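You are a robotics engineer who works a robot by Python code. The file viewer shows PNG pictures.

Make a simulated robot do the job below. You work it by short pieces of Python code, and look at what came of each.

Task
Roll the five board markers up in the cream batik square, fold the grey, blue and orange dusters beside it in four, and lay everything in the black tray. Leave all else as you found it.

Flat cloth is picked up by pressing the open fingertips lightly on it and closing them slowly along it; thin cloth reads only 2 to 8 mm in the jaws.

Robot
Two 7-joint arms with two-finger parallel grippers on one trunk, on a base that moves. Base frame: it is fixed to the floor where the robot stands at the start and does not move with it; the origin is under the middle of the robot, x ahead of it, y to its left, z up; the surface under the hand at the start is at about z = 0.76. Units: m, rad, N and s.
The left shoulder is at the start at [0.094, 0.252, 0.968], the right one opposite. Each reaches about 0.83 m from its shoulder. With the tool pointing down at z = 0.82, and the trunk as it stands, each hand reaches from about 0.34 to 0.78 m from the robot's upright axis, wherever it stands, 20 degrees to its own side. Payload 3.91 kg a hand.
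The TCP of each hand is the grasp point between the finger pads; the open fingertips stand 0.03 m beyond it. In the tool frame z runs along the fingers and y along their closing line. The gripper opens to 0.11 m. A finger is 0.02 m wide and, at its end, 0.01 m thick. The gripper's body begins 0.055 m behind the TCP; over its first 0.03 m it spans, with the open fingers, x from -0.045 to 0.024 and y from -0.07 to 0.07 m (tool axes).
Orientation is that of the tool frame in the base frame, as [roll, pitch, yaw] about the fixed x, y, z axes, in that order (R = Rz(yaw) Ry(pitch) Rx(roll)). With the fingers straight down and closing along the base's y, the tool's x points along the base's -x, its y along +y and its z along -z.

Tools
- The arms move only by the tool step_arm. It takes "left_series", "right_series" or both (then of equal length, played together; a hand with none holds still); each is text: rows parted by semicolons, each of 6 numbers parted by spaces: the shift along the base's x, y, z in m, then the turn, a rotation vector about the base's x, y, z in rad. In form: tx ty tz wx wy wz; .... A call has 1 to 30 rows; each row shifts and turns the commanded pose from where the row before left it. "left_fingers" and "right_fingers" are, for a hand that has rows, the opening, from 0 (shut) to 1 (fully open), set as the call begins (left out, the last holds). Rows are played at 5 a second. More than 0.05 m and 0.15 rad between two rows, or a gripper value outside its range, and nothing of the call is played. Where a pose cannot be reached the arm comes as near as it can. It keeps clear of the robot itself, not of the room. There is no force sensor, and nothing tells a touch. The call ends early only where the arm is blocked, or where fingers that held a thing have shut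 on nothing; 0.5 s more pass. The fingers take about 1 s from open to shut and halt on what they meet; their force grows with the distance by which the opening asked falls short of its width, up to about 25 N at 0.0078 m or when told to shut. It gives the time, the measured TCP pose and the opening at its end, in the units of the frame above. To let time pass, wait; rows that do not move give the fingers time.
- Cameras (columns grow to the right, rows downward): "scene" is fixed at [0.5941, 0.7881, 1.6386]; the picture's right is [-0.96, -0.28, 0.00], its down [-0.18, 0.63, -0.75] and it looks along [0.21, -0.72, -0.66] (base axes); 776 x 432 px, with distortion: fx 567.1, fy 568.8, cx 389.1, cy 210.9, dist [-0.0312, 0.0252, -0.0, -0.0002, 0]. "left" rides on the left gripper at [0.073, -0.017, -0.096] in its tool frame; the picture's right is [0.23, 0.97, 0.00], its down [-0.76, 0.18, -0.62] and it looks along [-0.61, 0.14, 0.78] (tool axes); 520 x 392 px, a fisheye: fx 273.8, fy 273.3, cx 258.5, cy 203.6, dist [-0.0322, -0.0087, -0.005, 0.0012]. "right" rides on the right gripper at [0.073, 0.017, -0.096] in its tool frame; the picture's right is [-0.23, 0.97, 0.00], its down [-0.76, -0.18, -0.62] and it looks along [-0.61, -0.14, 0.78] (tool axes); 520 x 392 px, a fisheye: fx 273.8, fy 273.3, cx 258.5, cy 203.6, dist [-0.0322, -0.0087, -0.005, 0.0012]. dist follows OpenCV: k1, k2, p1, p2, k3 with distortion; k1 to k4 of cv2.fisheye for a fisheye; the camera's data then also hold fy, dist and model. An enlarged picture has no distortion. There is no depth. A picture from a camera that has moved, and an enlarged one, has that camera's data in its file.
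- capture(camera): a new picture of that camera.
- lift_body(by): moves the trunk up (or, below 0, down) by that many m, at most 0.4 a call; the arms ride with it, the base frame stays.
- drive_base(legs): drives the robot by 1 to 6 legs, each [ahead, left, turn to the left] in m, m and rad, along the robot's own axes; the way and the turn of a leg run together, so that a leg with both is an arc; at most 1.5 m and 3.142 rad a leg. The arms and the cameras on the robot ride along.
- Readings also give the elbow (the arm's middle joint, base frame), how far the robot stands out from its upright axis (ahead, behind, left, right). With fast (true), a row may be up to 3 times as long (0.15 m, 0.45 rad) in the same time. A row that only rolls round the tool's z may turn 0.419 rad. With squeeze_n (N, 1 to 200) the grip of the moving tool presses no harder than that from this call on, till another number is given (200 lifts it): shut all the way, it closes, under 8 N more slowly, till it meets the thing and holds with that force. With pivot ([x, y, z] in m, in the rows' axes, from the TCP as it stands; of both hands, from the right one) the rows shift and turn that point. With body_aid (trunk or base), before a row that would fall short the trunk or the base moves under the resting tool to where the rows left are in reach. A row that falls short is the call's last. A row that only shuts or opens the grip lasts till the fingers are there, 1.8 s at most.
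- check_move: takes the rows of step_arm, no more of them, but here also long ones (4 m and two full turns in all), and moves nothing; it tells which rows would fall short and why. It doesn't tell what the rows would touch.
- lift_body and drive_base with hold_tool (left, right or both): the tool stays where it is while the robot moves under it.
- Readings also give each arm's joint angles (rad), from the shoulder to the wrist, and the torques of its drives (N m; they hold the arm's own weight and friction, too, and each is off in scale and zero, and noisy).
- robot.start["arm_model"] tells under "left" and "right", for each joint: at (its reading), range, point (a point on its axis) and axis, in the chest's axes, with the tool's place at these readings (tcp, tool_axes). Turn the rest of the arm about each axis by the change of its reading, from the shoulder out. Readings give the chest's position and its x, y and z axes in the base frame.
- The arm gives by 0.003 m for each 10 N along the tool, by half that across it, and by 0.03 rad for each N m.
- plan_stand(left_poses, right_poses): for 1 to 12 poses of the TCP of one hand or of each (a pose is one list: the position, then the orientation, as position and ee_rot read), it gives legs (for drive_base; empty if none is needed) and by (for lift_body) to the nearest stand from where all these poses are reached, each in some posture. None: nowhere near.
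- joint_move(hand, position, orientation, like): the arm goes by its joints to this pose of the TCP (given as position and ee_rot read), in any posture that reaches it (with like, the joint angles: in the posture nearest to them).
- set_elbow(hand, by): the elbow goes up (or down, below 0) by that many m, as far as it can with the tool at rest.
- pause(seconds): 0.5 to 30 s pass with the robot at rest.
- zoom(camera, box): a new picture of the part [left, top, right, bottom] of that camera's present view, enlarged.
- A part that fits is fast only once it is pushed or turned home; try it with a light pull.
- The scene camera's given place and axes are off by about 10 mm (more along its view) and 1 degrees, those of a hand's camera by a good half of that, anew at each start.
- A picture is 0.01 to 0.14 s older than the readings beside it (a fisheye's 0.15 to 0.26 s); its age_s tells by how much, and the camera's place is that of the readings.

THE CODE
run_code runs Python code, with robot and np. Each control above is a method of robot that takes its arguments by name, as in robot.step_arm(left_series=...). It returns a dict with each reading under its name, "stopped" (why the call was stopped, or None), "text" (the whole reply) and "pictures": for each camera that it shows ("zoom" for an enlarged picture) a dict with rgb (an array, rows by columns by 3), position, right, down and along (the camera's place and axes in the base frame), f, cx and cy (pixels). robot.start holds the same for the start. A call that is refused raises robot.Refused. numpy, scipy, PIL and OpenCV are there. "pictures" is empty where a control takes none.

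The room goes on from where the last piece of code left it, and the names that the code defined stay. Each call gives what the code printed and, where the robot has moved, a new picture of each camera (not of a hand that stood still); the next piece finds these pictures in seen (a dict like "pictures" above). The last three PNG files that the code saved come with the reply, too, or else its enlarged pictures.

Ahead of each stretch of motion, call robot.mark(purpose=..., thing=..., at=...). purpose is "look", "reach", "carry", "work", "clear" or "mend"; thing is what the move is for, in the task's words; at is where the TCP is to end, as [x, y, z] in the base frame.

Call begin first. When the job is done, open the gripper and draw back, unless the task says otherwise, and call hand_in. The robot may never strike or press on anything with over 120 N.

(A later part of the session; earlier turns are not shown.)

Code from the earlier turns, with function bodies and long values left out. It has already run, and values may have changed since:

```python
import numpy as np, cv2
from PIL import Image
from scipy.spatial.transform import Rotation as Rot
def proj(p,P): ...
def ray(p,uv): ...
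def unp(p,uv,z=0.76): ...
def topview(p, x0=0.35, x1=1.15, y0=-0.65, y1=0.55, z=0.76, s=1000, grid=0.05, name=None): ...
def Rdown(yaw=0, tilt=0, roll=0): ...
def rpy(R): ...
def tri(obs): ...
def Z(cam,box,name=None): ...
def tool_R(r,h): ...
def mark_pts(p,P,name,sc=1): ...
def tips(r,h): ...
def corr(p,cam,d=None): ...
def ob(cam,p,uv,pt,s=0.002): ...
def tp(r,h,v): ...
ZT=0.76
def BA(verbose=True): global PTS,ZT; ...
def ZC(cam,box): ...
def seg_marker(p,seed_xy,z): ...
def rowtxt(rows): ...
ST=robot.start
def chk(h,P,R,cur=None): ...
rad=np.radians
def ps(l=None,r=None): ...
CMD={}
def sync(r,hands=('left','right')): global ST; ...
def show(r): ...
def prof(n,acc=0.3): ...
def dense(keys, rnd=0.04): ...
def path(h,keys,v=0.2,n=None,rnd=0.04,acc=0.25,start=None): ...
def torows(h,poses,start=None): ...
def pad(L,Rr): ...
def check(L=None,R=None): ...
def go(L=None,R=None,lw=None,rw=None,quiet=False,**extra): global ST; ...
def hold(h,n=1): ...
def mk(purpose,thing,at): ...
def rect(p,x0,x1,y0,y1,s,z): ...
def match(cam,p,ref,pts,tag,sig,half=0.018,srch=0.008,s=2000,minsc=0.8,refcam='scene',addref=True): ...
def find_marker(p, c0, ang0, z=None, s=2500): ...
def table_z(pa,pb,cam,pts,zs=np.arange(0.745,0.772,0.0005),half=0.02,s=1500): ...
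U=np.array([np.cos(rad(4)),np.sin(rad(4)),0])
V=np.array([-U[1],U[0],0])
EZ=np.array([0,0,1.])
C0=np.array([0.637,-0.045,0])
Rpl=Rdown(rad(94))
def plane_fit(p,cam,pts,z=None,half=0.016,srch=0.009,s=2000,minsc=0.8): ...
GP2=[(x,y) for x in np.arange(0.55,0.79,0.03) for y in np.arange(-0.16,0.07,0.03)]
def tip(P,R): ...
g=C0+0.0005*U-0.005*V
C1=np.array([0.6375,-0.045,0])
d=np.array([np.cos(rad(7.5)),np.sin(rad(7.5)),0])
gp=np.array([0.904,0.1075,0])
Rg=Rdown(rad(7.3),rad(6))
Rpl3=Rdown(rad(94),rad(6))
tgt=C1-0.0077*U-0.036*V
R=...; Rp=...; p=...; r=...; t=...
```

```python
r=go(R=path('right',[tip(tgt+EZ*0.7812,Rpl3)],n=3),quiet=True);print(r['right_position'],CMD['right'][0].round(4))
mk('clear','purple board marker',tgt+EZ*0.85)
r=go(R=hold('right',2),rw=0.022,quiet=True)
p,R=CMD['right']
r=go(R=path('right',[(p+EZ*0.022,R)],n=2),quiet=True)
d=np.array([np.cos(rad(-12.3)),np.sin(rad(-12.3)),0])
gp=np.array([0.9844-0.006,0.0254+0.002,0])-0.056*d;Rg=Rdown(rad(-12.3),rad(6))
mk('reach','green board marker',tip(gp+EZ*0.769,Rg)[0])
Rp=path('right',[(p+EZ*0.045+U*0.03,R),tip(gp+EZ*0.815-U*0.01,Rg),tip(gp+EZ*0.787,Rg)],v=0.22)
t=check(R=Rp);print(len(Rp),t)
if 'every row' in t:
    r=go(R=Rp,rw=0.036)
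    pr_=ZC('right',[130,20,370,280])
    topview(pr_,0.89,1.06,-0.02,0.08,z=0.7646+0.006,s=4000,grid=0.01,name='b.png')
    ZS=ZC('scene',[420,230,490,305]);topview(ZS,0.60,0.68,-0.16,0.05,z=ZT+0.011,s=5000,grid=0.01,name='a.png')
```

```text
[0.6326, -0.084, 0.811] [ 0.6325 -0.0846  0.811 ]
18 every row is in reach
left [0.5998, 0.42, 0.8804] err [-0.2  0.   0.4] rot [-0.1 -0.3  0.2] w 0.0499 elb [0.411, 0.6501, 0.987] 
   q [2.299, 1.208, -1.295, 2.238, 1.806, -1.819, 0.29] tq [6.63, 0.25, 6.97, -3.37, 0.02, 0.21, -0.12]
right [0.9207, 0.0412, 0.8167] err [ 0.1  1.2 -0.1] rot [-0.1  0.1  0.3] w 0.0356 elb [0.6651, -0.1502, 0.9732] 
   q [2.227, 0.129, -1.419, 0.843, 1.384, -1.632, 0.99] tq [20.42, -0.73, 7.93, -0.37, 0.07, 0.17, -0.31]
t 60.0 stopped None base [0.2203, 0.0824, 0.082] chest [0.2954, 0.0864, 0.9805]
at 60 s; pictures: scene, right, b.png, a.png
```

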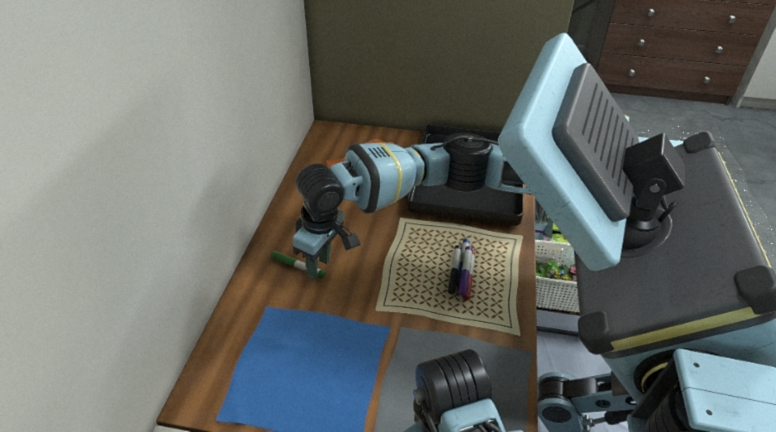

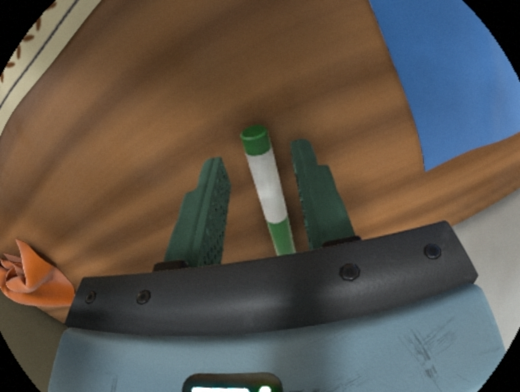

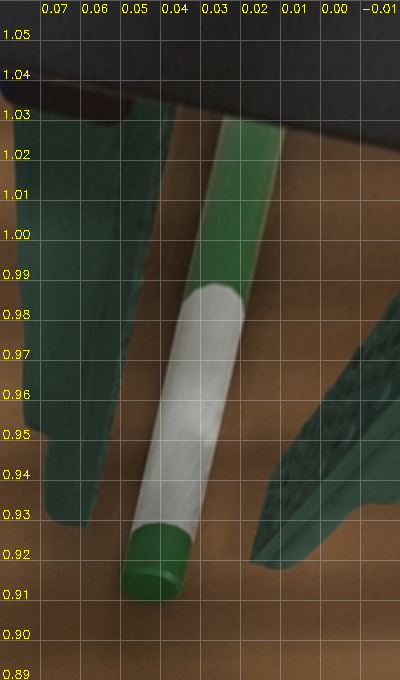

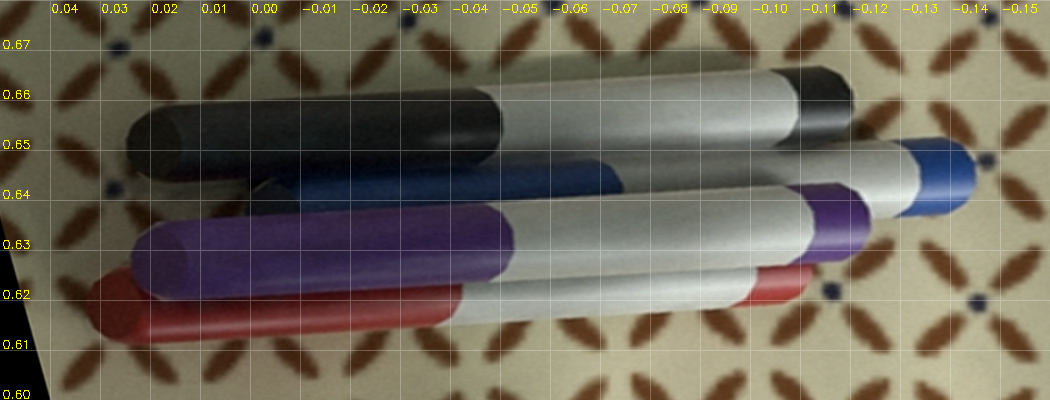

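```python
gp=np.array([0.9228,0.0394,0]);Rg=Rdown(rad(-12.4),rad(6))
r=go(R=path('right',[tip(gp+EZ*0.7688,Rg)],n=3),quiet=True);print(r['right_position'],CMD['right'][0].round(4))
r=go(R=hold('right',3),rw=0.0,squeeze_n=25,quiet=True);print(r['right_position'],r['right_width'])
tgt=C1+0.0082*U-0.075*V
if 0.011<r['right_width']<0.02:
    mk('carry','green board marker',tip(tgt+EZ*0.781,Rpl3)[0])
    p,R=CMD['right']
    Rp=path('right',[(p+EZ*0.06-U*0.015,R),tip(tgt+EZ*0.84,Rpl3),tip(tgt+EZ*0.80,Rpl3)],v=0.21)
    t=check(R=Rp);print(len(Rp),t)
    if 'every row' in t:
        r=go(R=Rp)
        ZS=ZC('scene',[420,230,490,305])
        topview(ZS,0.60,0.68,-0.16,0.05,z=ZT+0.011+0.0132+0.019,s=5000,grid=0.01,name='a.png');Image.fromarray(ZS['rgb']).save('b.png')
```

```text
[0.9193, 0.0402, 0.7991] [0.9197 0.0401 0.7986]
[0.9192, 0.0403, 0.7991] 0.0143
20 every row is in reach
STOPPED time_s: 63.7
left_position: [0.5996, 0.4199, 0.8805]
left_ee_rot: [3.14, 0.005, 2.447]
left_width: 0.0499
left_joint angles: [2.3, 1.208, -1.295, 2.238, 1.808, -1.819, 0.29]
left_joint torques: [6.12, 0.05, 7.03, -4.0, -0.05, -0.02, -0.05]
left_elbow: [0.411, 0.6501, 0.987]
right_position: [0.8323, -0.0069, 0.8622]
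right_ee_rot: [3.136, 0.107, -2.834]
right_width: 0.0
right_joint angles: [2.244, 0.476, -1.347, 1.489, 1.496, -1.726, 0.771]
right_joint torques: [17.64, -1.0, 10.41, -1.34, 0.23, 0.06, -0.31]
right_elbow: [0.65, -0.2651, 0.9801]
right joints allow a turn about the tool's z of: [2.269, -3.665]
trunk travel left (down, up): [-0.226, 0.288]
robot x, y, heading: [0.2203, 0.0823, 0.082]
stands out: [0.65, 0.32, 0.62, 0.46]
chest position: [0.2955, 0.0863, 0.98]
chest axes: [[0.791, 0.0634, -0.6085], [-0.0797, 0.9968, 0.0003], [0.6066, 0.0483, 0.7936]]
stopped in row 8 (right hand): the held thing left the tool; the commanded pose is now the measured one
left [0.5996, 0.4199, 0.8805] err [-0.4 -0.1  0.5] rot [-0.1 -0.3  0.2] w 0.0499 elb [0.411, 0.6501, 0.987] 
   q [2.3, 1.208, -1.295, 2.238, 1.808, -1.819, 0.29] tq [6.12, 0.05, 7.03, -4.0, -0.05, -0.02, -0.05]
right [0.8323, -0.0069, 0.8622] err [181.2 115.5  32.4] rot [  0.3   0.2 -76.3] w 0.0 elb [0.65, -0.2651, 0.9801] 
   q [2.244, 0.476, -1.347, 1.489, 1.496, -1.726, 0.771] tq [17.64, -1.0, 10.41, -1.34, 0.23, 0.06, -0.31]
t 63.7 stopped stopped in row 8 (right hand): the held thing left the tool; the commanded pose is now the measured one base [0.2203, 0.0823, 0.082] chest [0.2955, 0.0863, 0.98]
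Traceback (most recent call last):
  File "code35", line 12, in <module>
    r=go(R=Rp)
  File "code15", line 69, in go
    print('STOPPED',r['text']);show(r);sync(r);raise RuntimeError('stopped')
                                               ^^^^^^^^^^^^^^^^^^^^^^^^^^^^^
RuntimeError: stopped
at 64 s; pictures: scene, right
```

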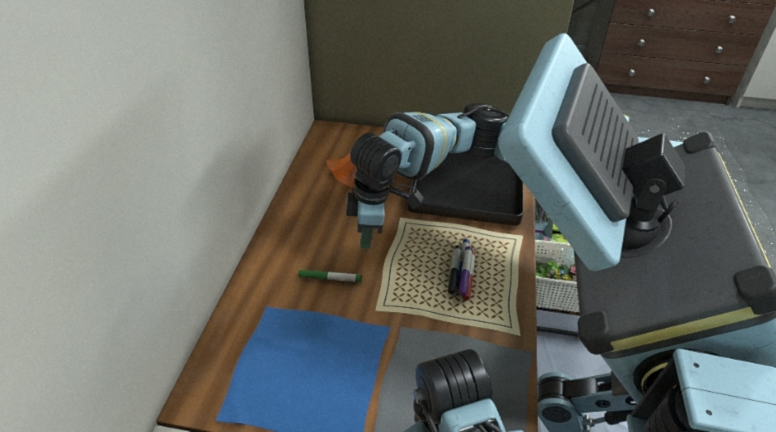

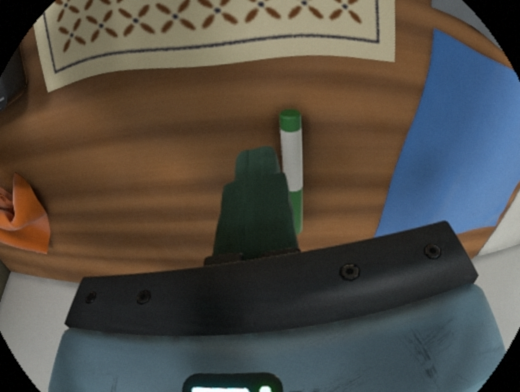

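```python
ZS=ZC('scene',[285,250,385,300]);pr_=ZC('right',[220,80,370,260])
topview(ZS,0.81,0.99,0.0,0.1,z=ZT+0.008,s=4000,grid=0.01,name='a.png')
topview(pr_,0.81,0.99,0.0,0.1,z=0.7646+0.004,s=4000,grid=0.01,name='b.png')
```

```text
at 65 s; pictures: a.png, b.png
```

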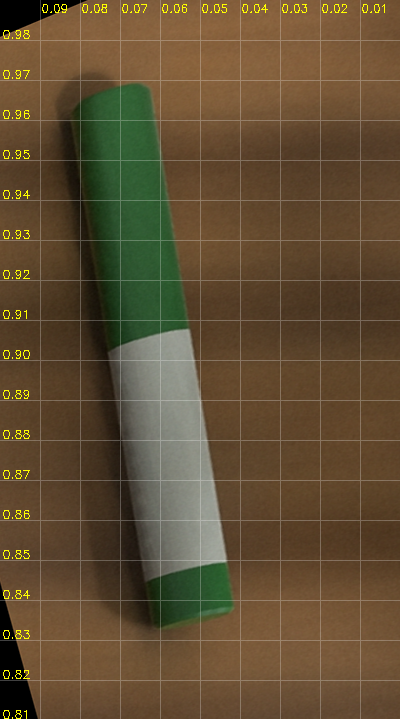

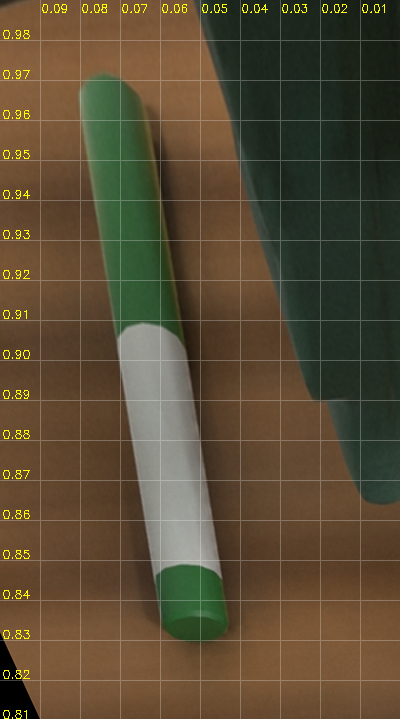

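```python
gp=np.array([0.851,0.054,0]);Rg=Rdown(rad(8.9))
mk('mend','green board marker',gp+EZ*0.796)
r=go(R=path('right',[(gp+EZ*0.835,Rg),(gp+EZ*0.812,Rg)],v=0.12),rw=0.04,quiet=True)
r=go(R=path('right',[(gp+EZ*0.7955,Rg)],n=3),quiet=True);print(r['right_position'],CMD['right'][0].round(4))
r=go(R=hold('right',3),rw=0.0,squeeze_n=18,quiet=True);print(r['right_position'],r['right_width'])
tgt=C1+0.0082*U-0.075*V
if 0.011<r['right_width']<0.02:
    mk('carry','green board marker',tgt+EZ*0.809)
    p,R=CMD['right']
    Rp=path('right',[(p+EZ*0.06-U*0.015,R),(tgt+EZ*0.865,Rpl),(tgt+EZ*0.828,Rpl)],v=0.18)
    t=check(R=Rp);print(len(Rp),t)
    if 'every row' in t:
        r=go(R=Rp)
        ZS=ZC('scene',[420,230,490,305])
        topview(ZS,0.60,0.68,-0.16,0.05,z=ZT+0.011+0.0132+0.020,s=5000,grid=0.01,name='a.png');Image.fromarray(ZS['rgb']).save('b.png')
```

```text
[0.8511, 0.0541, 0.7953] [0.851  0.054  0.7955]
[0.8511, 0.054, 0.7954] 0.0146
19 every row is in reach
left [0.5997, 0.4201, 0.8804] err [ 0.1  0.2 -0.1] rot [0. 0. 0.] w 0.0499 elb [0.411, 0.6501, 0.987] 
   q [2.299, 1.208, -1.295, 2.238, 1.806, -1.819, 0.29] tq [6.89, -0.55, 6.79, -3.43, -0.07, 0.05, -0.12]
right [0.6513, -0.1188, 0.8279] err [ 0.4  0.4 -0.1] rot [-0.1  0.  -0.1] w 0.0146 elb [0.5589, -0.4081, 0.961] 
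   q [2.154, 0.988, -1.314, 2.265, 1.667, -1.749, -0.278] tq [11.4, -0.29, 9.36, -2.26, 0.26, 0.05, -0.33]
t 72.5 stopped None base [0.2203, 0.0824, 0.082] chest [0.2954, 0.0864, 0.9805]
at 73 s; pictures: scene, right, a.png, b.png
```

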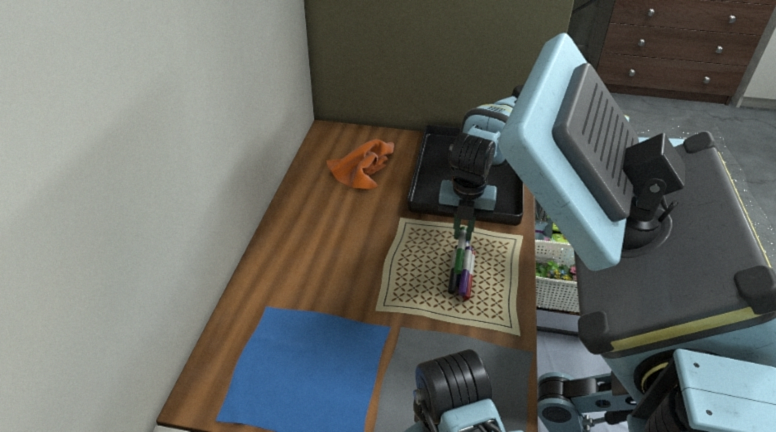

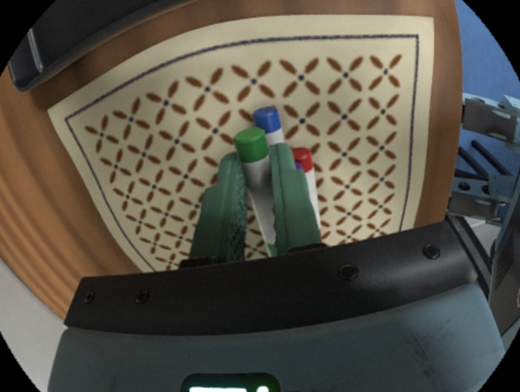

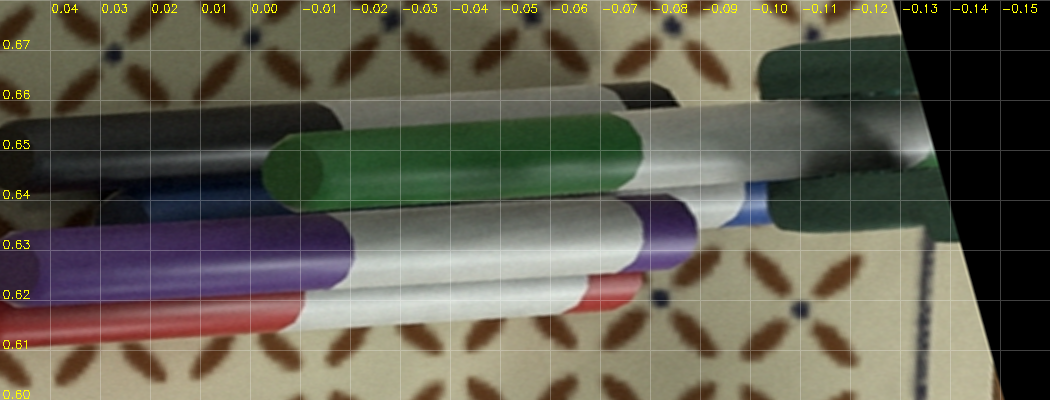

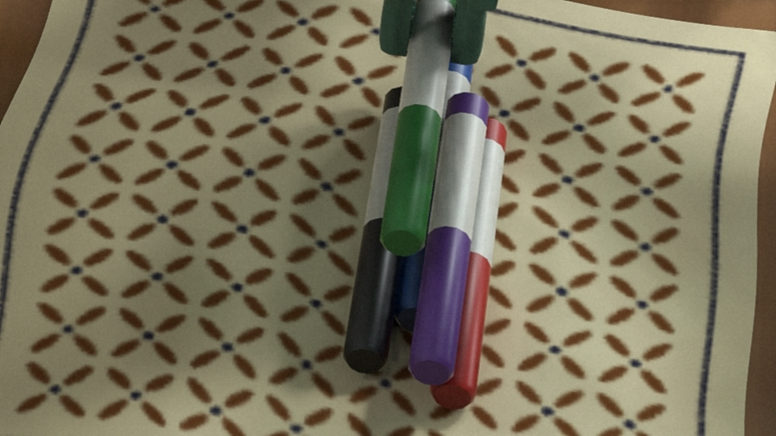

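```python
r=go(R=path('right',[(tgt+EZ*0.8092,Rpl)],n=4),quiet=True);print(r['right_position'],CMD['right'][0].round(4))
mk('clear','green board marker',tgt+EZ*0.85)
r=go(R=hold('right',2),rw=0.022,quiet=True)
p,R=CMD['right']
r=go(R=path('right',[(p+EZ*0.03-V*0.008,R)],n=3))
ZS=ZC('scene',[420,230,490,305])
```

```text
[0.6513, -0.1188, 0.8098] [ 0.6509 -0.1192  0.8092]
left [0.5998, 0.4201, 0.8804] err [ 0.2  0.2 -0.1] rot [0. 0. 0.] w 0.0499 elb [0.411, 0.6501, 0.987] 
   q [2.299, 1.208, -1.295, 2.238, 1.806, -1.819, 0.29] tq [6.3, -0.19, 6.69, -3.91, -0.06, 0.01, -0.14]
right [0.651, -0.1269, 0.839] err [-0.5  0.3 -0.2] rot [-0.   0.  -0.1] w 0.0216 elb [0.554, -0.413, 0.9639] 
   q [2.162, 1.007, -1.285, 2.262, 1.695, -1.772, -0.297] tq [11.34, -0.8, 9.29, -2.18, 0.29, 0.0, -0.35]
t 75.5 stopped None base [0.2203, 0.0824, 0.082] chest [0.2954, 0.0864, 0.9805]
at 75 s; pictures: scene, right, 226_zoom.png
```

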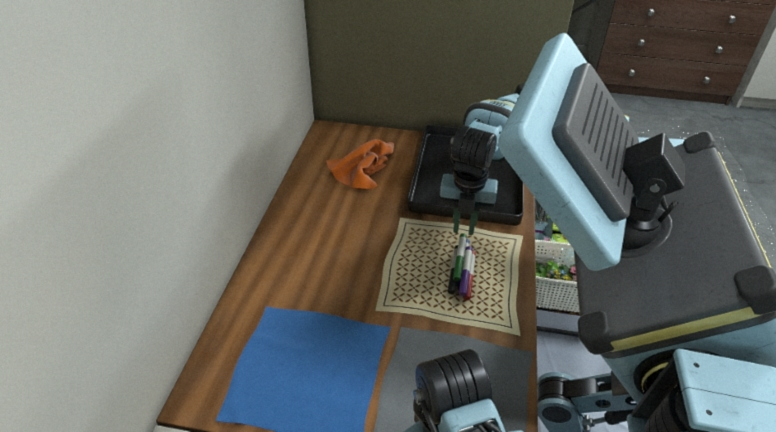

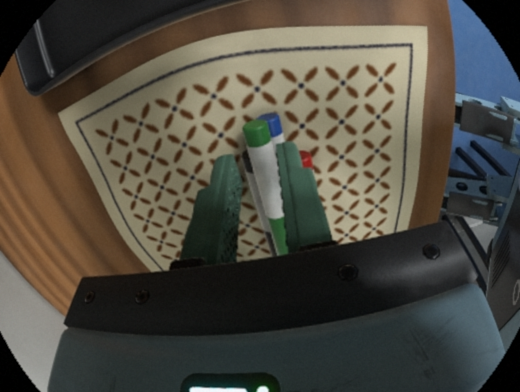

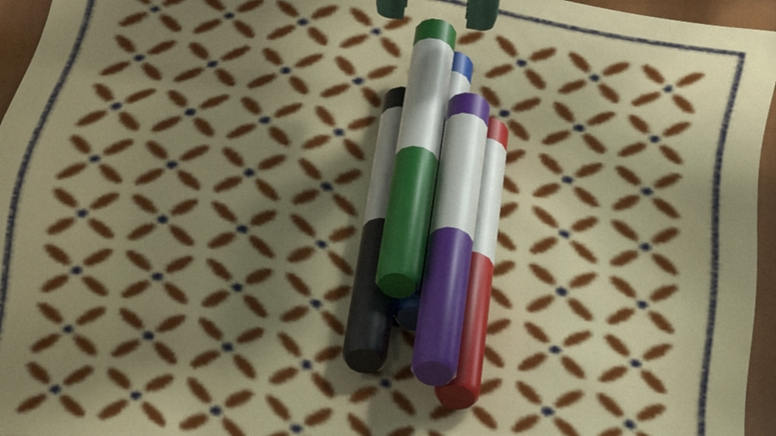

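```python
def Rv(th,yaw): return Rot.from_rotvec(V*th).as_matrix()@Rdown(yaw)
YL,YR=rad(-86),rad(94)
Lp_=[((0.528,0.06,0.793),Rv(0,YL)),((0.66,0.068,0.81),Rv(rad(35),YL)),((0.77,0.072,0.793),Rv(0,YL)),((0.60,0.064,0.80),Rv(rad(-40),YL))]
Rp_=[((0.544,-0.168,0.793),Rv(0,YR)),((0.675,-0.16,0.81),Rv(rad(35),YR)),((0.787,-0.155,0.793),Rv(0,YR)),((0.615,-0.165,0.80),Rv(rad(-40),YR))]
print(ps(Lp_,Rp_));print(ps(Lp_[:3],Rp_[:3]))
for h,L_ in(('left',Lp_),('right',Rp_)):
    for P,R in L_: print(h,P,chk(h,P,R)[:260])
topview(corr(robot.capture(camera='scene')['pictures']['scene'],'scene'),0.45,0.86,-0.26,0.16,z=ZT+0.002,s=2000,grid=0.02,name='a.png')
```

```text
([[0.0, 0.075, 0.0], [0.0, 0.0, -0.262]], 0.1)
([[-0.075, -0.075, 0.0]], -0.1)
left (0.528, 0.06, 0.793) every row is in reach
left (0.66, 0.068, 0.81) every row is in reach
left (0.77, 0.072, 0.793) every row is in reach
left (0.6, 0.064, 0.8) every row is in reach
right (0.544, -0.168, 0.793) right hand would fall short: row 1 (row 1: joint 4 at its end (1 is at the shoulder); short by 0.047 m and 0.0 rad; the last pose is in reach with the trunk moved by 0.15 m; with body_aid the robot looks for a place from which the rows are in reach)
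right (0.675, -0.16, 0.81) every row is in reach
right (0.787, -0.155, 0.793) every row is in reach
right (0.615, -0.165, 0.8) right hand would fall short: row 1 (row 1: joint 4 at its end (1 is at the shoulder); short by 0.039 m and 0.419 rad; the last pose is in reach with the trunk moved by 0.2 m; with body_aid the robot looks for a place from which the rows are in reach)
at 75 s; pictures: scene, a.png
```

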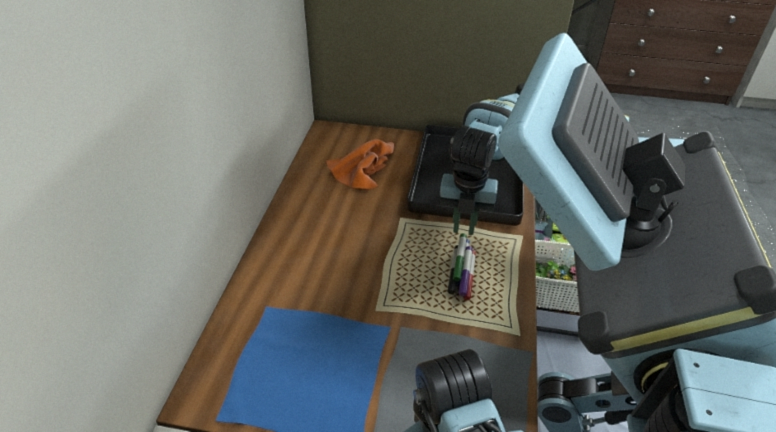

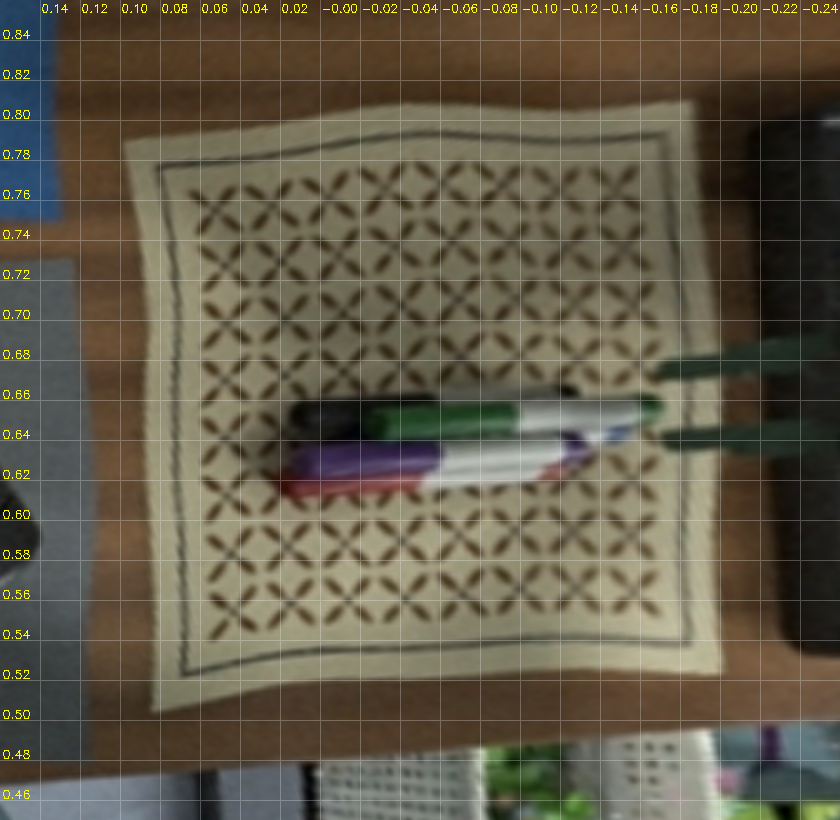

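```python
mk('reach','cream batik square',[0.528,0.06,0.793])
Lp=path('left',[((0.61,0.33,0.895),Rdown(rad(-55))),((0.628,0.11,0.845),Rdown(YL))],v=0.22)
t=check(L=Lp);print(len(Lp),t)
r=go(L=Lp,R=hold('right'),lw=0.032,rw=0.032,quiet=True)
def drive_to(x,y,th,**kw):
    bx,by,bt=ST['robot x, y, heading'];dth=th-bt;a=bt+dth/2
    dx,dy=x-bx,y-by;leg=[dx*np.cos(a)+dy*np.sin(a),-dx*np.sin(a)+dy*np.cos(a),dth]
    r=robot.drive_base(legs=[[float(v) for v in leg]],**kw);sync(r);show(r);return r
r=drive_to(0.12,0.032,0.082)
```

```text
9 every row is in reach
left [0.5269, 0.061, 0.8449] err [0. 0. 0.] rot [0. 0. 0.] w 0.032 elb [0.5152, 0.366, 0.9879] 
   q [2.274, 0.237, -1.414, 1.934, 1.679, -1.712, 0.129] tq [9.4, -0.09, 7.58, -3.11, 0.01, 0.02, -0.09]
right [0.5512, -0.1755, 0.8398] err [0. 0. 0.] rot [0. 0. 0.] w 0.0317 elb [0.4548, -0.4609, 0.9639] 
   q [2.166, 1.007, -1.283, 2.26, 1.698, -1.775, -0.297] tq [11.63, -0.35, 9.07, -2.16, 0.2, 0.09, -0.34]
t 79.3 stopped None base [0.1178, 0.0296, 0.082] chest [0.1946, 0.0368, 0.9797]
at 79 s; pictures: scene, right, left
```

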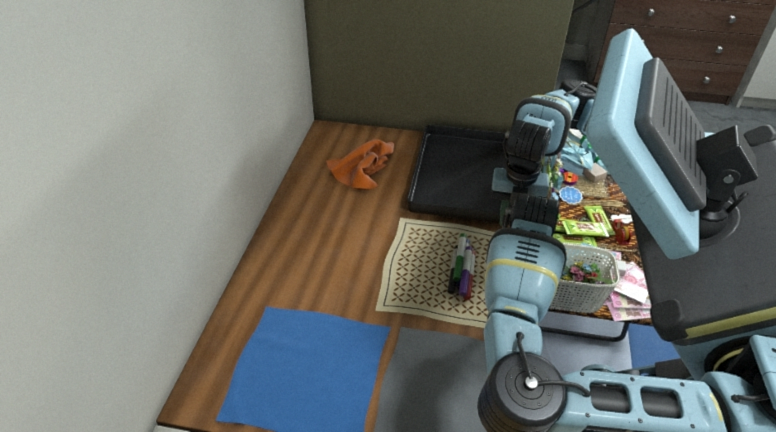

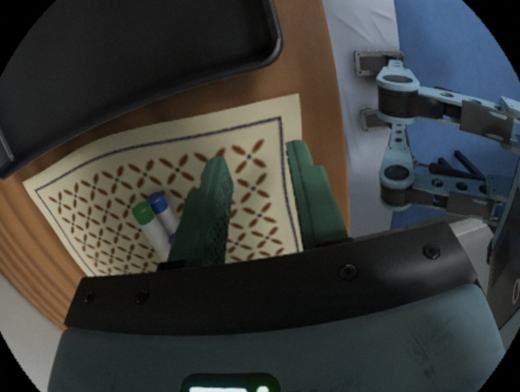

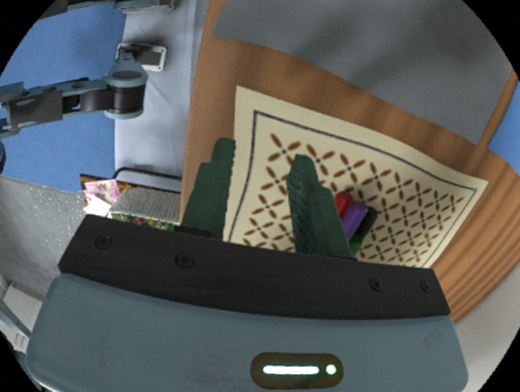

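```python
print(plane_fit(seen['right'],'right',GP2,minsc=0.7),plane_fit(seen['left'],'left',GP2,minsc=0.7))
a=ZC('left',[180,60,400,260]);b=ZC('right',[130,60,350,260])
topview(a,0.48,0.66,-0.02,0.12,z=0.760,s=4000,grid=0.01,name='a.png');topview(b,0.48,0.66,-0.23,-0.09,z=0.760,s=4000,grid=0.01,name='b.png')
ZS=ZC('scene',[420,230,490,305]);Image.fromarray(ZS['rgb']).save('c.png')
```

```text
{'n': 20, 'inl': 19, 'z': np.float64(0.7619), 'rot': np.float64(-0.36), 'off': array([-0.0003,  0.0013])} {'n': 13, 'inl': 13, 'z': np.float64(0.7532), 'rot': np.float64(-0.25), 'off': array([-0.004 , -0.0031])}
at 79 s; pictures: a.png, b.png, c.png
```

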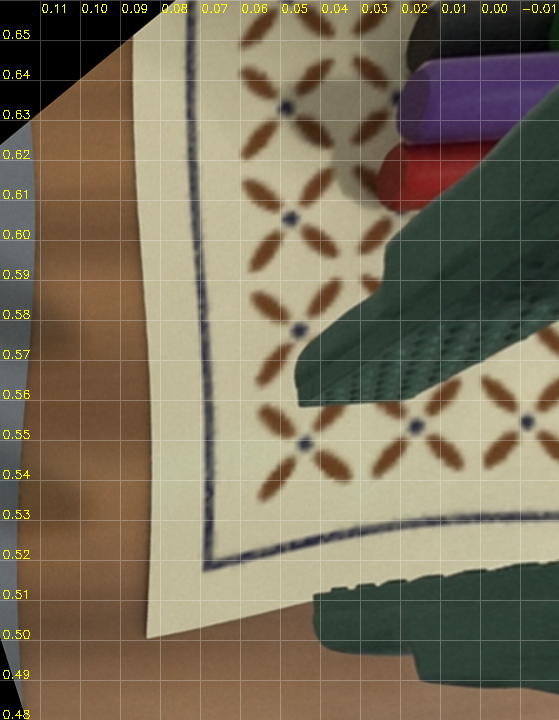

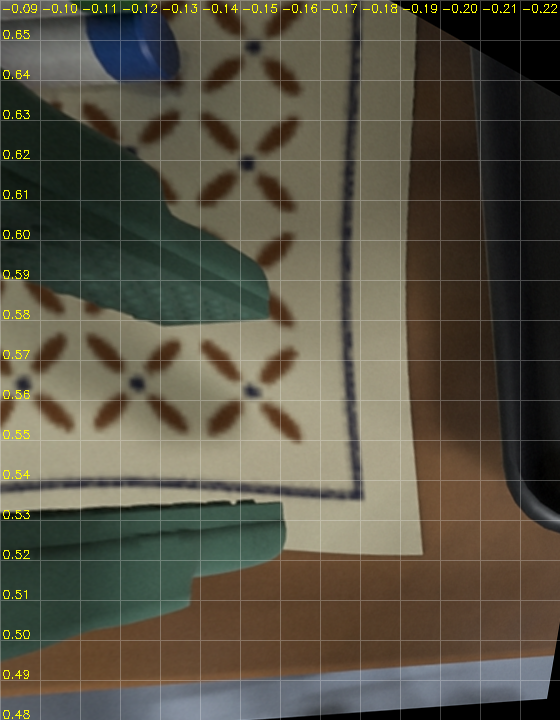

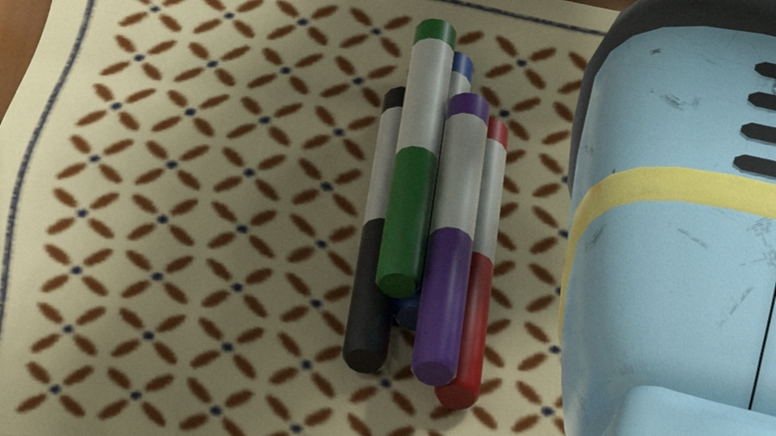

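```python
PL=np.array([0.5275,0.057,0]);PR=np.array([0.543,-0.168,0])
r=go(path('left',[(PL+EZ*0.7915,Rv(0,YL))],n=5),path('right',[(PR+EZ*0.796,Rv(0,YR))],n=5))
```

```text
left [0.5271, 0.0571, 0.7916] err [-0.4  0.1  0.1] rot [0.1 0.2 0.2] w 0.032 elb [0.515, 0.364, 0.9571] 
   q [2.185, 0.234, -1.491, 1.944, 1.566, -1.653, 0.129] tq [9.27, 0.74, 8.01, -2.16, 0.0, 0.07, -0.13]
right [0.5423, -0.168, 0.7954] err [-0.7  0.  -0.6] rot [-0.1 -0.   0.1] w 0.0317 elb [0.4539, -0.4609, 0.943] 
   q [2.072, 1.004, -1.332, 2.307, 1.583, -1.709, -0.265] tq [11.57, -0.24, 9.19, -1.43, 0.24, 0.07, -0.32]
t 80.8 stopped None base [0.1174, 0.0294, 0.082] chest [0.1945, 0.0368, 0.9797]
at 81 s; pictures: scene, right, left
```

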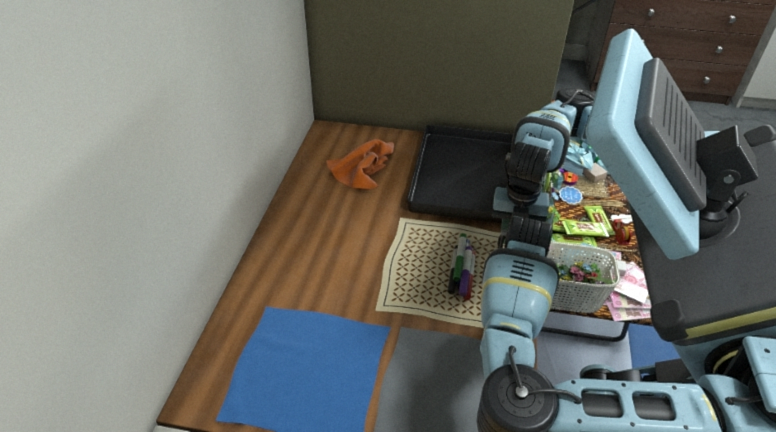

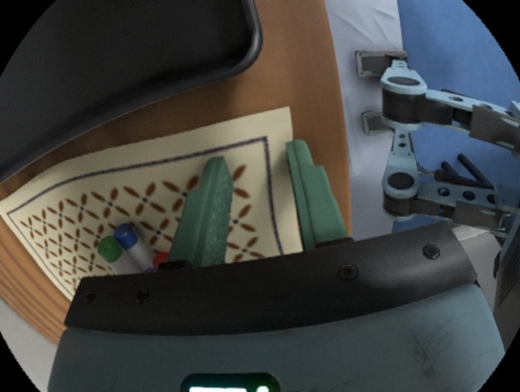

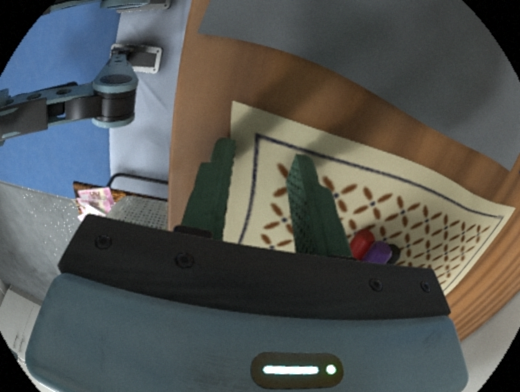

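```python
print(plane_fit(seen['right'],'right',GP2,minsc=0.7),plane_fit(seen['left'],'left',GP2,minsc=0.7))
r=go(path('left',[(PL+EZ*0.7875,Rv(0,YL))],n=2),path('right',[(PR+EZ*0.7925,Rv(0,YR))],n=2))
```

```text
{'n': 13, 'inl': 13, 'z': np.float64(0.7623), 'rot': np.float64(-0.43), 'off': array([-0.0005,  0.002 ])} {'n': 5, 'inl': 5, 'z': np.float64(0.7526), 'rot': np.float64(-0.21), 'off': array([-0.0014, -0.0024])}
left [0.527, 0.0569, 0.7892] err [-0.5 -0.1  1.7] rot [0.1 0.1 0.2] w 0.032 elb [0.515, 0.3639, 0.9561] 
   q [2.182, 0.234, -1.494, 1.946, 1.559, -1.649, 0.129] tq [8.67, -0.01, 6.5, -2.76, -0.16, 0.22, -0.06]
right [0.5424, -0.1678, 0.7937] err [-0.6  0.2  1.2] rot [ 0.  -0.1  0.1] w 0.0317 elb [0.4538, -0.4609, 0.9419] 
   q [2.066, 1.004, -1.333, 2.307, 1.576, -1.705, -0.267] tq [10.74, -0.06, 8.64, -1.34, 0.26, 0.02, -0.31]
t 81.4 stopped None base [0.1174, 0.0294, 0.082] chest [0.1942, 0.0369, 0.9798]
at 81 s; pictures: scene
```

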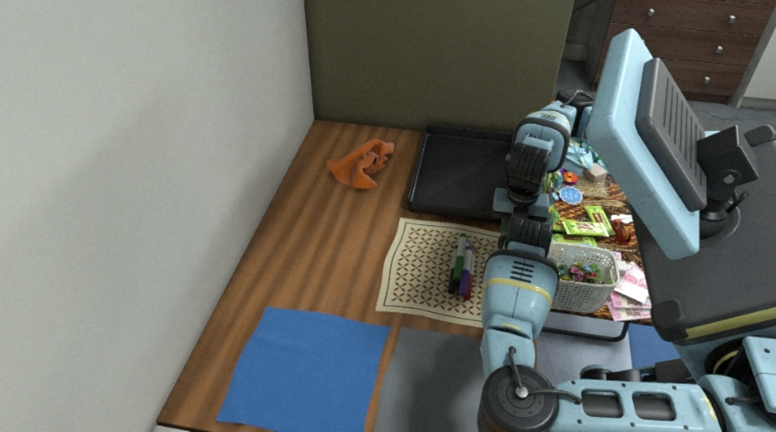

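```python
def pinch(hands,shift,n=3,extra=3,sq=7):
    P={}
    for h in hands:
        p,R=CMD[h];s=shift[h] if isinstance(shift,dict) else shift
        P[h]=[(p+np.array(s)*(i+1)/n,R) for i in range(n)];P[h]+=[P[h][-1]]*extra
    return go(P.get('left'),P.get('right'),lw=0.0,rw=0.0,squeeze_n=sq)
r=pinch(('left','right'),U*0.013)
a=Z('left',[190,80,350,220]);b=Z('right',[180,80,340,220]);ZS=ZC('scene',[420,210,540,335])
```

```text
left [0.5405, 0.0574, 0.7895] err [ 0.  -0.5  2. ] rot [-0.1 -0.1 -0. ] w 0.0096 elb [0.5149, 0.3641, 0.9551] 
   q [2.182, 0.234, -1.491, 1.906, 1.552, -1.649, 0.086] tq [8.87, 0.47, 6.54, -2.23, -0.01, -0.11, -0.06]
right [0.5555, -0.1668, 0.7937] err [-0.5  0.3  1.2] rot [-0.1  0.2 -0. ] w 0.0065 elb [0.4591, -0.456, 0.9411] 
   q [2.066, 0.984, -1.332, 2.257, 1.573, -1.712, -0.295] tq [11.1, -0.18, 8.42, -1.42, 0.32, -0.08, -0.36]
t 83.2 stopped None base [0.1174, 0.0294, 0.082] chest [0.1942, 0.0369, 0.9797]
at 83 s; pictures: scene, right, left, 252_zoom.png, 253_zoom.png, 254_zoom.png
```

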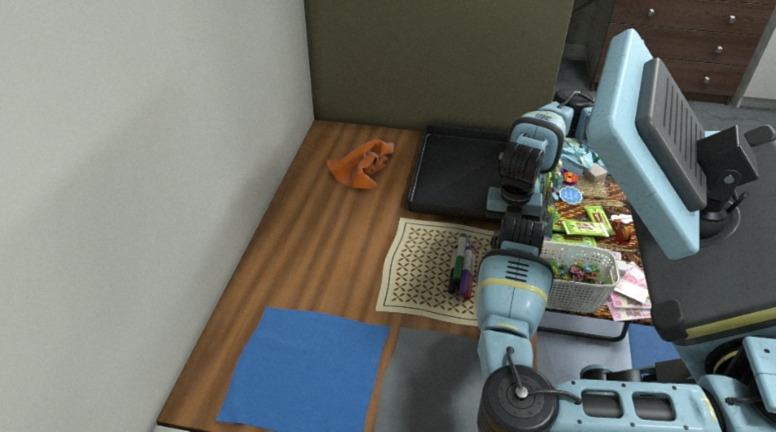

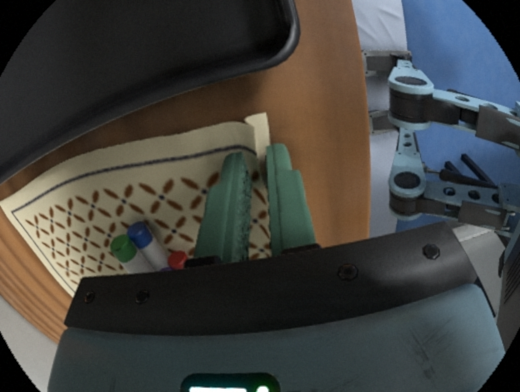

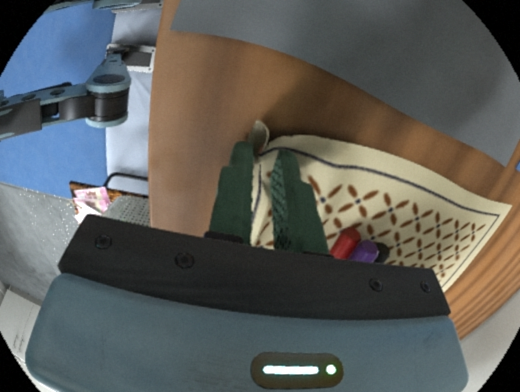

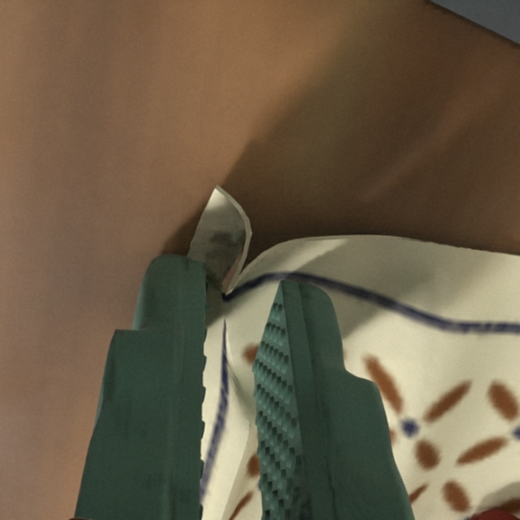

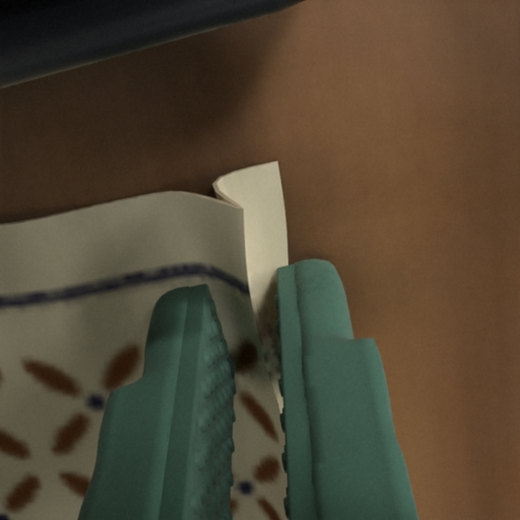

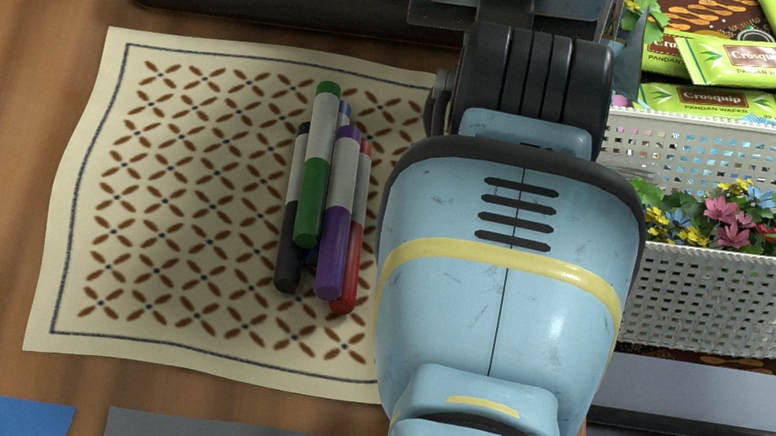

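```python
r=go(hold('left',2),hold('right',2),lw=0,rw=0,squeeze_n=20,quiet=True);print(r['left_width'],r['right_width'])
# bundle axis points beside each hand (that hand's own frame), and tip height of cloth top
AX={'left':np.array([0.6395-0.107*0.07-0.003,0.057+0.0063,0]),'right':np.array([0.6395+0.112*0.07-0.002,-0.168+0.0063,0])}
ZCL={'left':0.7892-0.03,'right':0.7937-0.03};YAW={'left':YL,'right':YR}
def fp(h,u,z,th): return tip(AX[h]+U*u+EZ*(ZCL[h]+z),Rv(rad(th),YAW[h]))
for h in AX: print(h,(CMD[h][0]-AX[h])@U,(CMD[h][0]-AX[h])@V)
mk('work','cream batik square',fp('right',0.016,0.024,35)[0])
K=[(-0.086,0.014,0),(-0.068,0.040,0)]
r=go(path('left',[fp('left',*k) for k in K],n=6),path('right',[fp('right',*k) for k in K],n=6))
a=Z('left',[150,60,400,260]);b=Z('right',[130,60,380,260]);ZS=ZC('scene',[420,210,540,335])
```

```text
0.0018 0.0018
left -0.08870219252646275 0.0007963261331292764
right -0.08953017068817828 0.0008542240063368784
left [0.5611, 0.0589, 0.8292] err [-0.1  0.3  0. ] rot [-0.4  0.3 -0. ] w 0.0018 elb [0.516, 0.363, 0.9789] 
   q [2.251, 0.229, -1.44, 1.822, 1.634, -1.689, 0.016] tq [10.42, 0.77, 7.57, -3.04, -0.12, -0.31, -0.02]
right [0.577, -0.1659, 0.8337] err [-0.5  0.5 -0. ] rot [-0.  0. -0.] w 0.0018 elb [0.4689, -0.448, 0.96] 
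   q [2.161, 0.949, -1.302, 2.168, 1.66, -1.77, -0.337] tq [12.08, 0.39, 9.13, -1.58, 0.01, -0.23, -0.28]
t 85.6 stopped None base [0.1174, 0.0294, 0.082] chest [0.1947, 0.0368, 0.9789]
at 86 s; pictures: scene, right, left, 258_zoom.png, 259_zoom.png, 260_zoom.png
```

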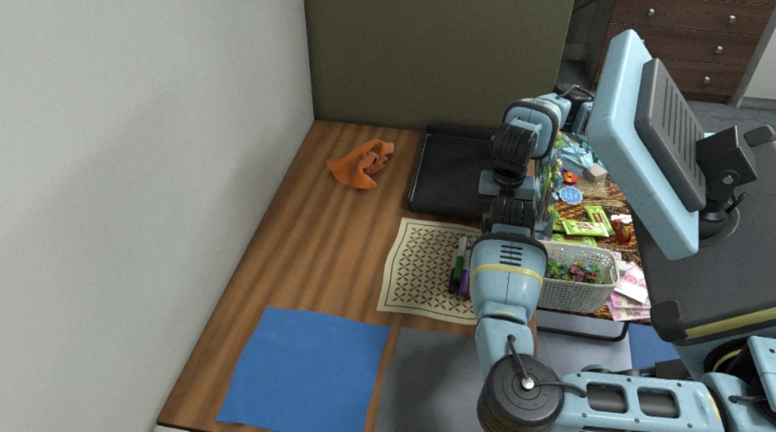

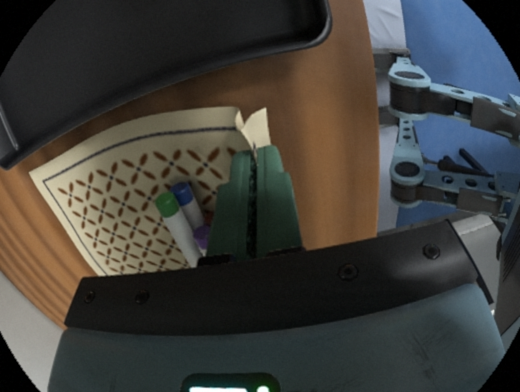

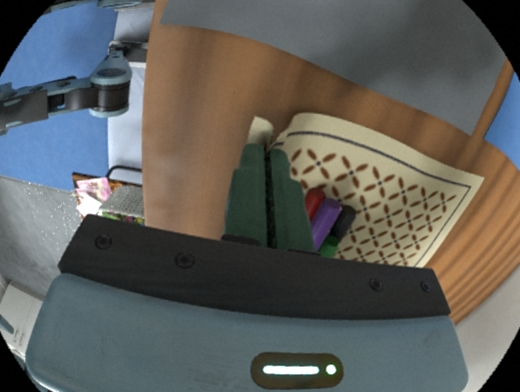

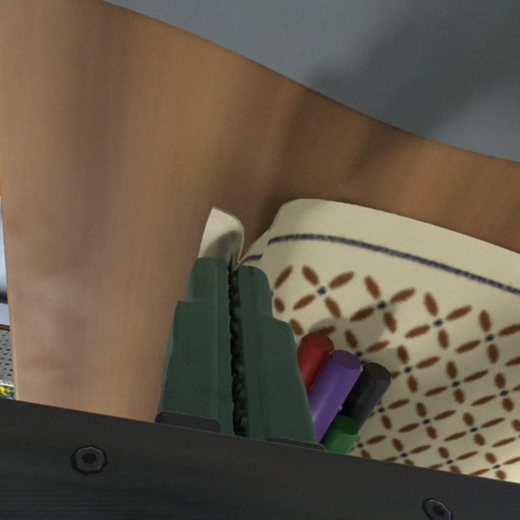

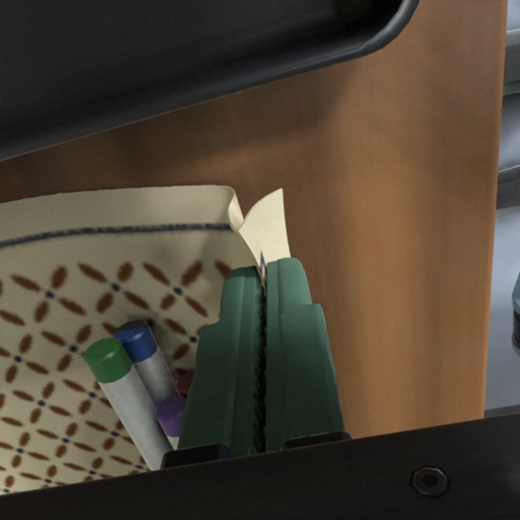

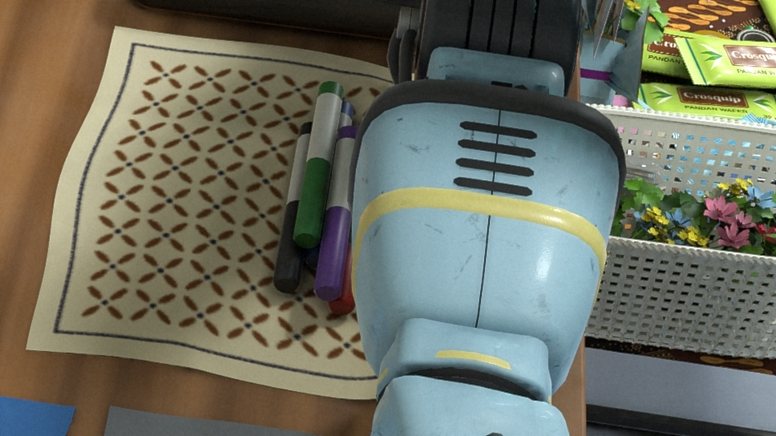

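```python
K=[(-0.046,0.056,8),(-0.022,0.061,16),(0.001,0.054,25),(0.016,0.038,34),(0.019,0.026,40)]
Lp=path('left',[fp('left',*k) for k in K],n=13,rnd=0.02);Rp=path('right',[fp('right',*k) for k in K],n=13,rnd=0.02)
t=check(Lp,Rp);print(t)
if 'every row' in t:
    r=go(Lp,Rp)
    a=Z('left',[130,40,420,280]);b=Z('right',[110,40,400,280]);ZS=ZC('scene',[400,210,540,335])
```

```text
every row is in reach
left [0.6668, 0.0658, 0.809] err [-0.4 -0.2  0.8] rot [ 0.  -0.2  0.2] w 0.0018 elb [0.516, 0.219, 0.9762] 
   q [2.281, -0.209, -1.885, 0.478, 2.332, -2.016, -0.836] tq [12.98, 1.17, 3.52, -4.21, 0.03, -0.5, -0.17]
right [0.6828, -0.1585, 0.8127] err [-0.7  0.5  0. ] rot [-0.   0.1  0.1] w 0.0018 elb [0.548, -0.315, 0.9992] 
   q [2.354, 0.478, -1.864, 1.098, 2.19, -1.993, -0.918] tq [18.53, -0.79, 8.24, -2.53, 0.24, -0.48, -0.31]
t 89.5 stopped None base [0.1174, 0.0294, 0.082] chest [0.1945, 0.037, 0.9795]
at 90 s; pictures: scene, right, left, 264_zoom.png, 265_zoom.png, 266_zoom.png
```

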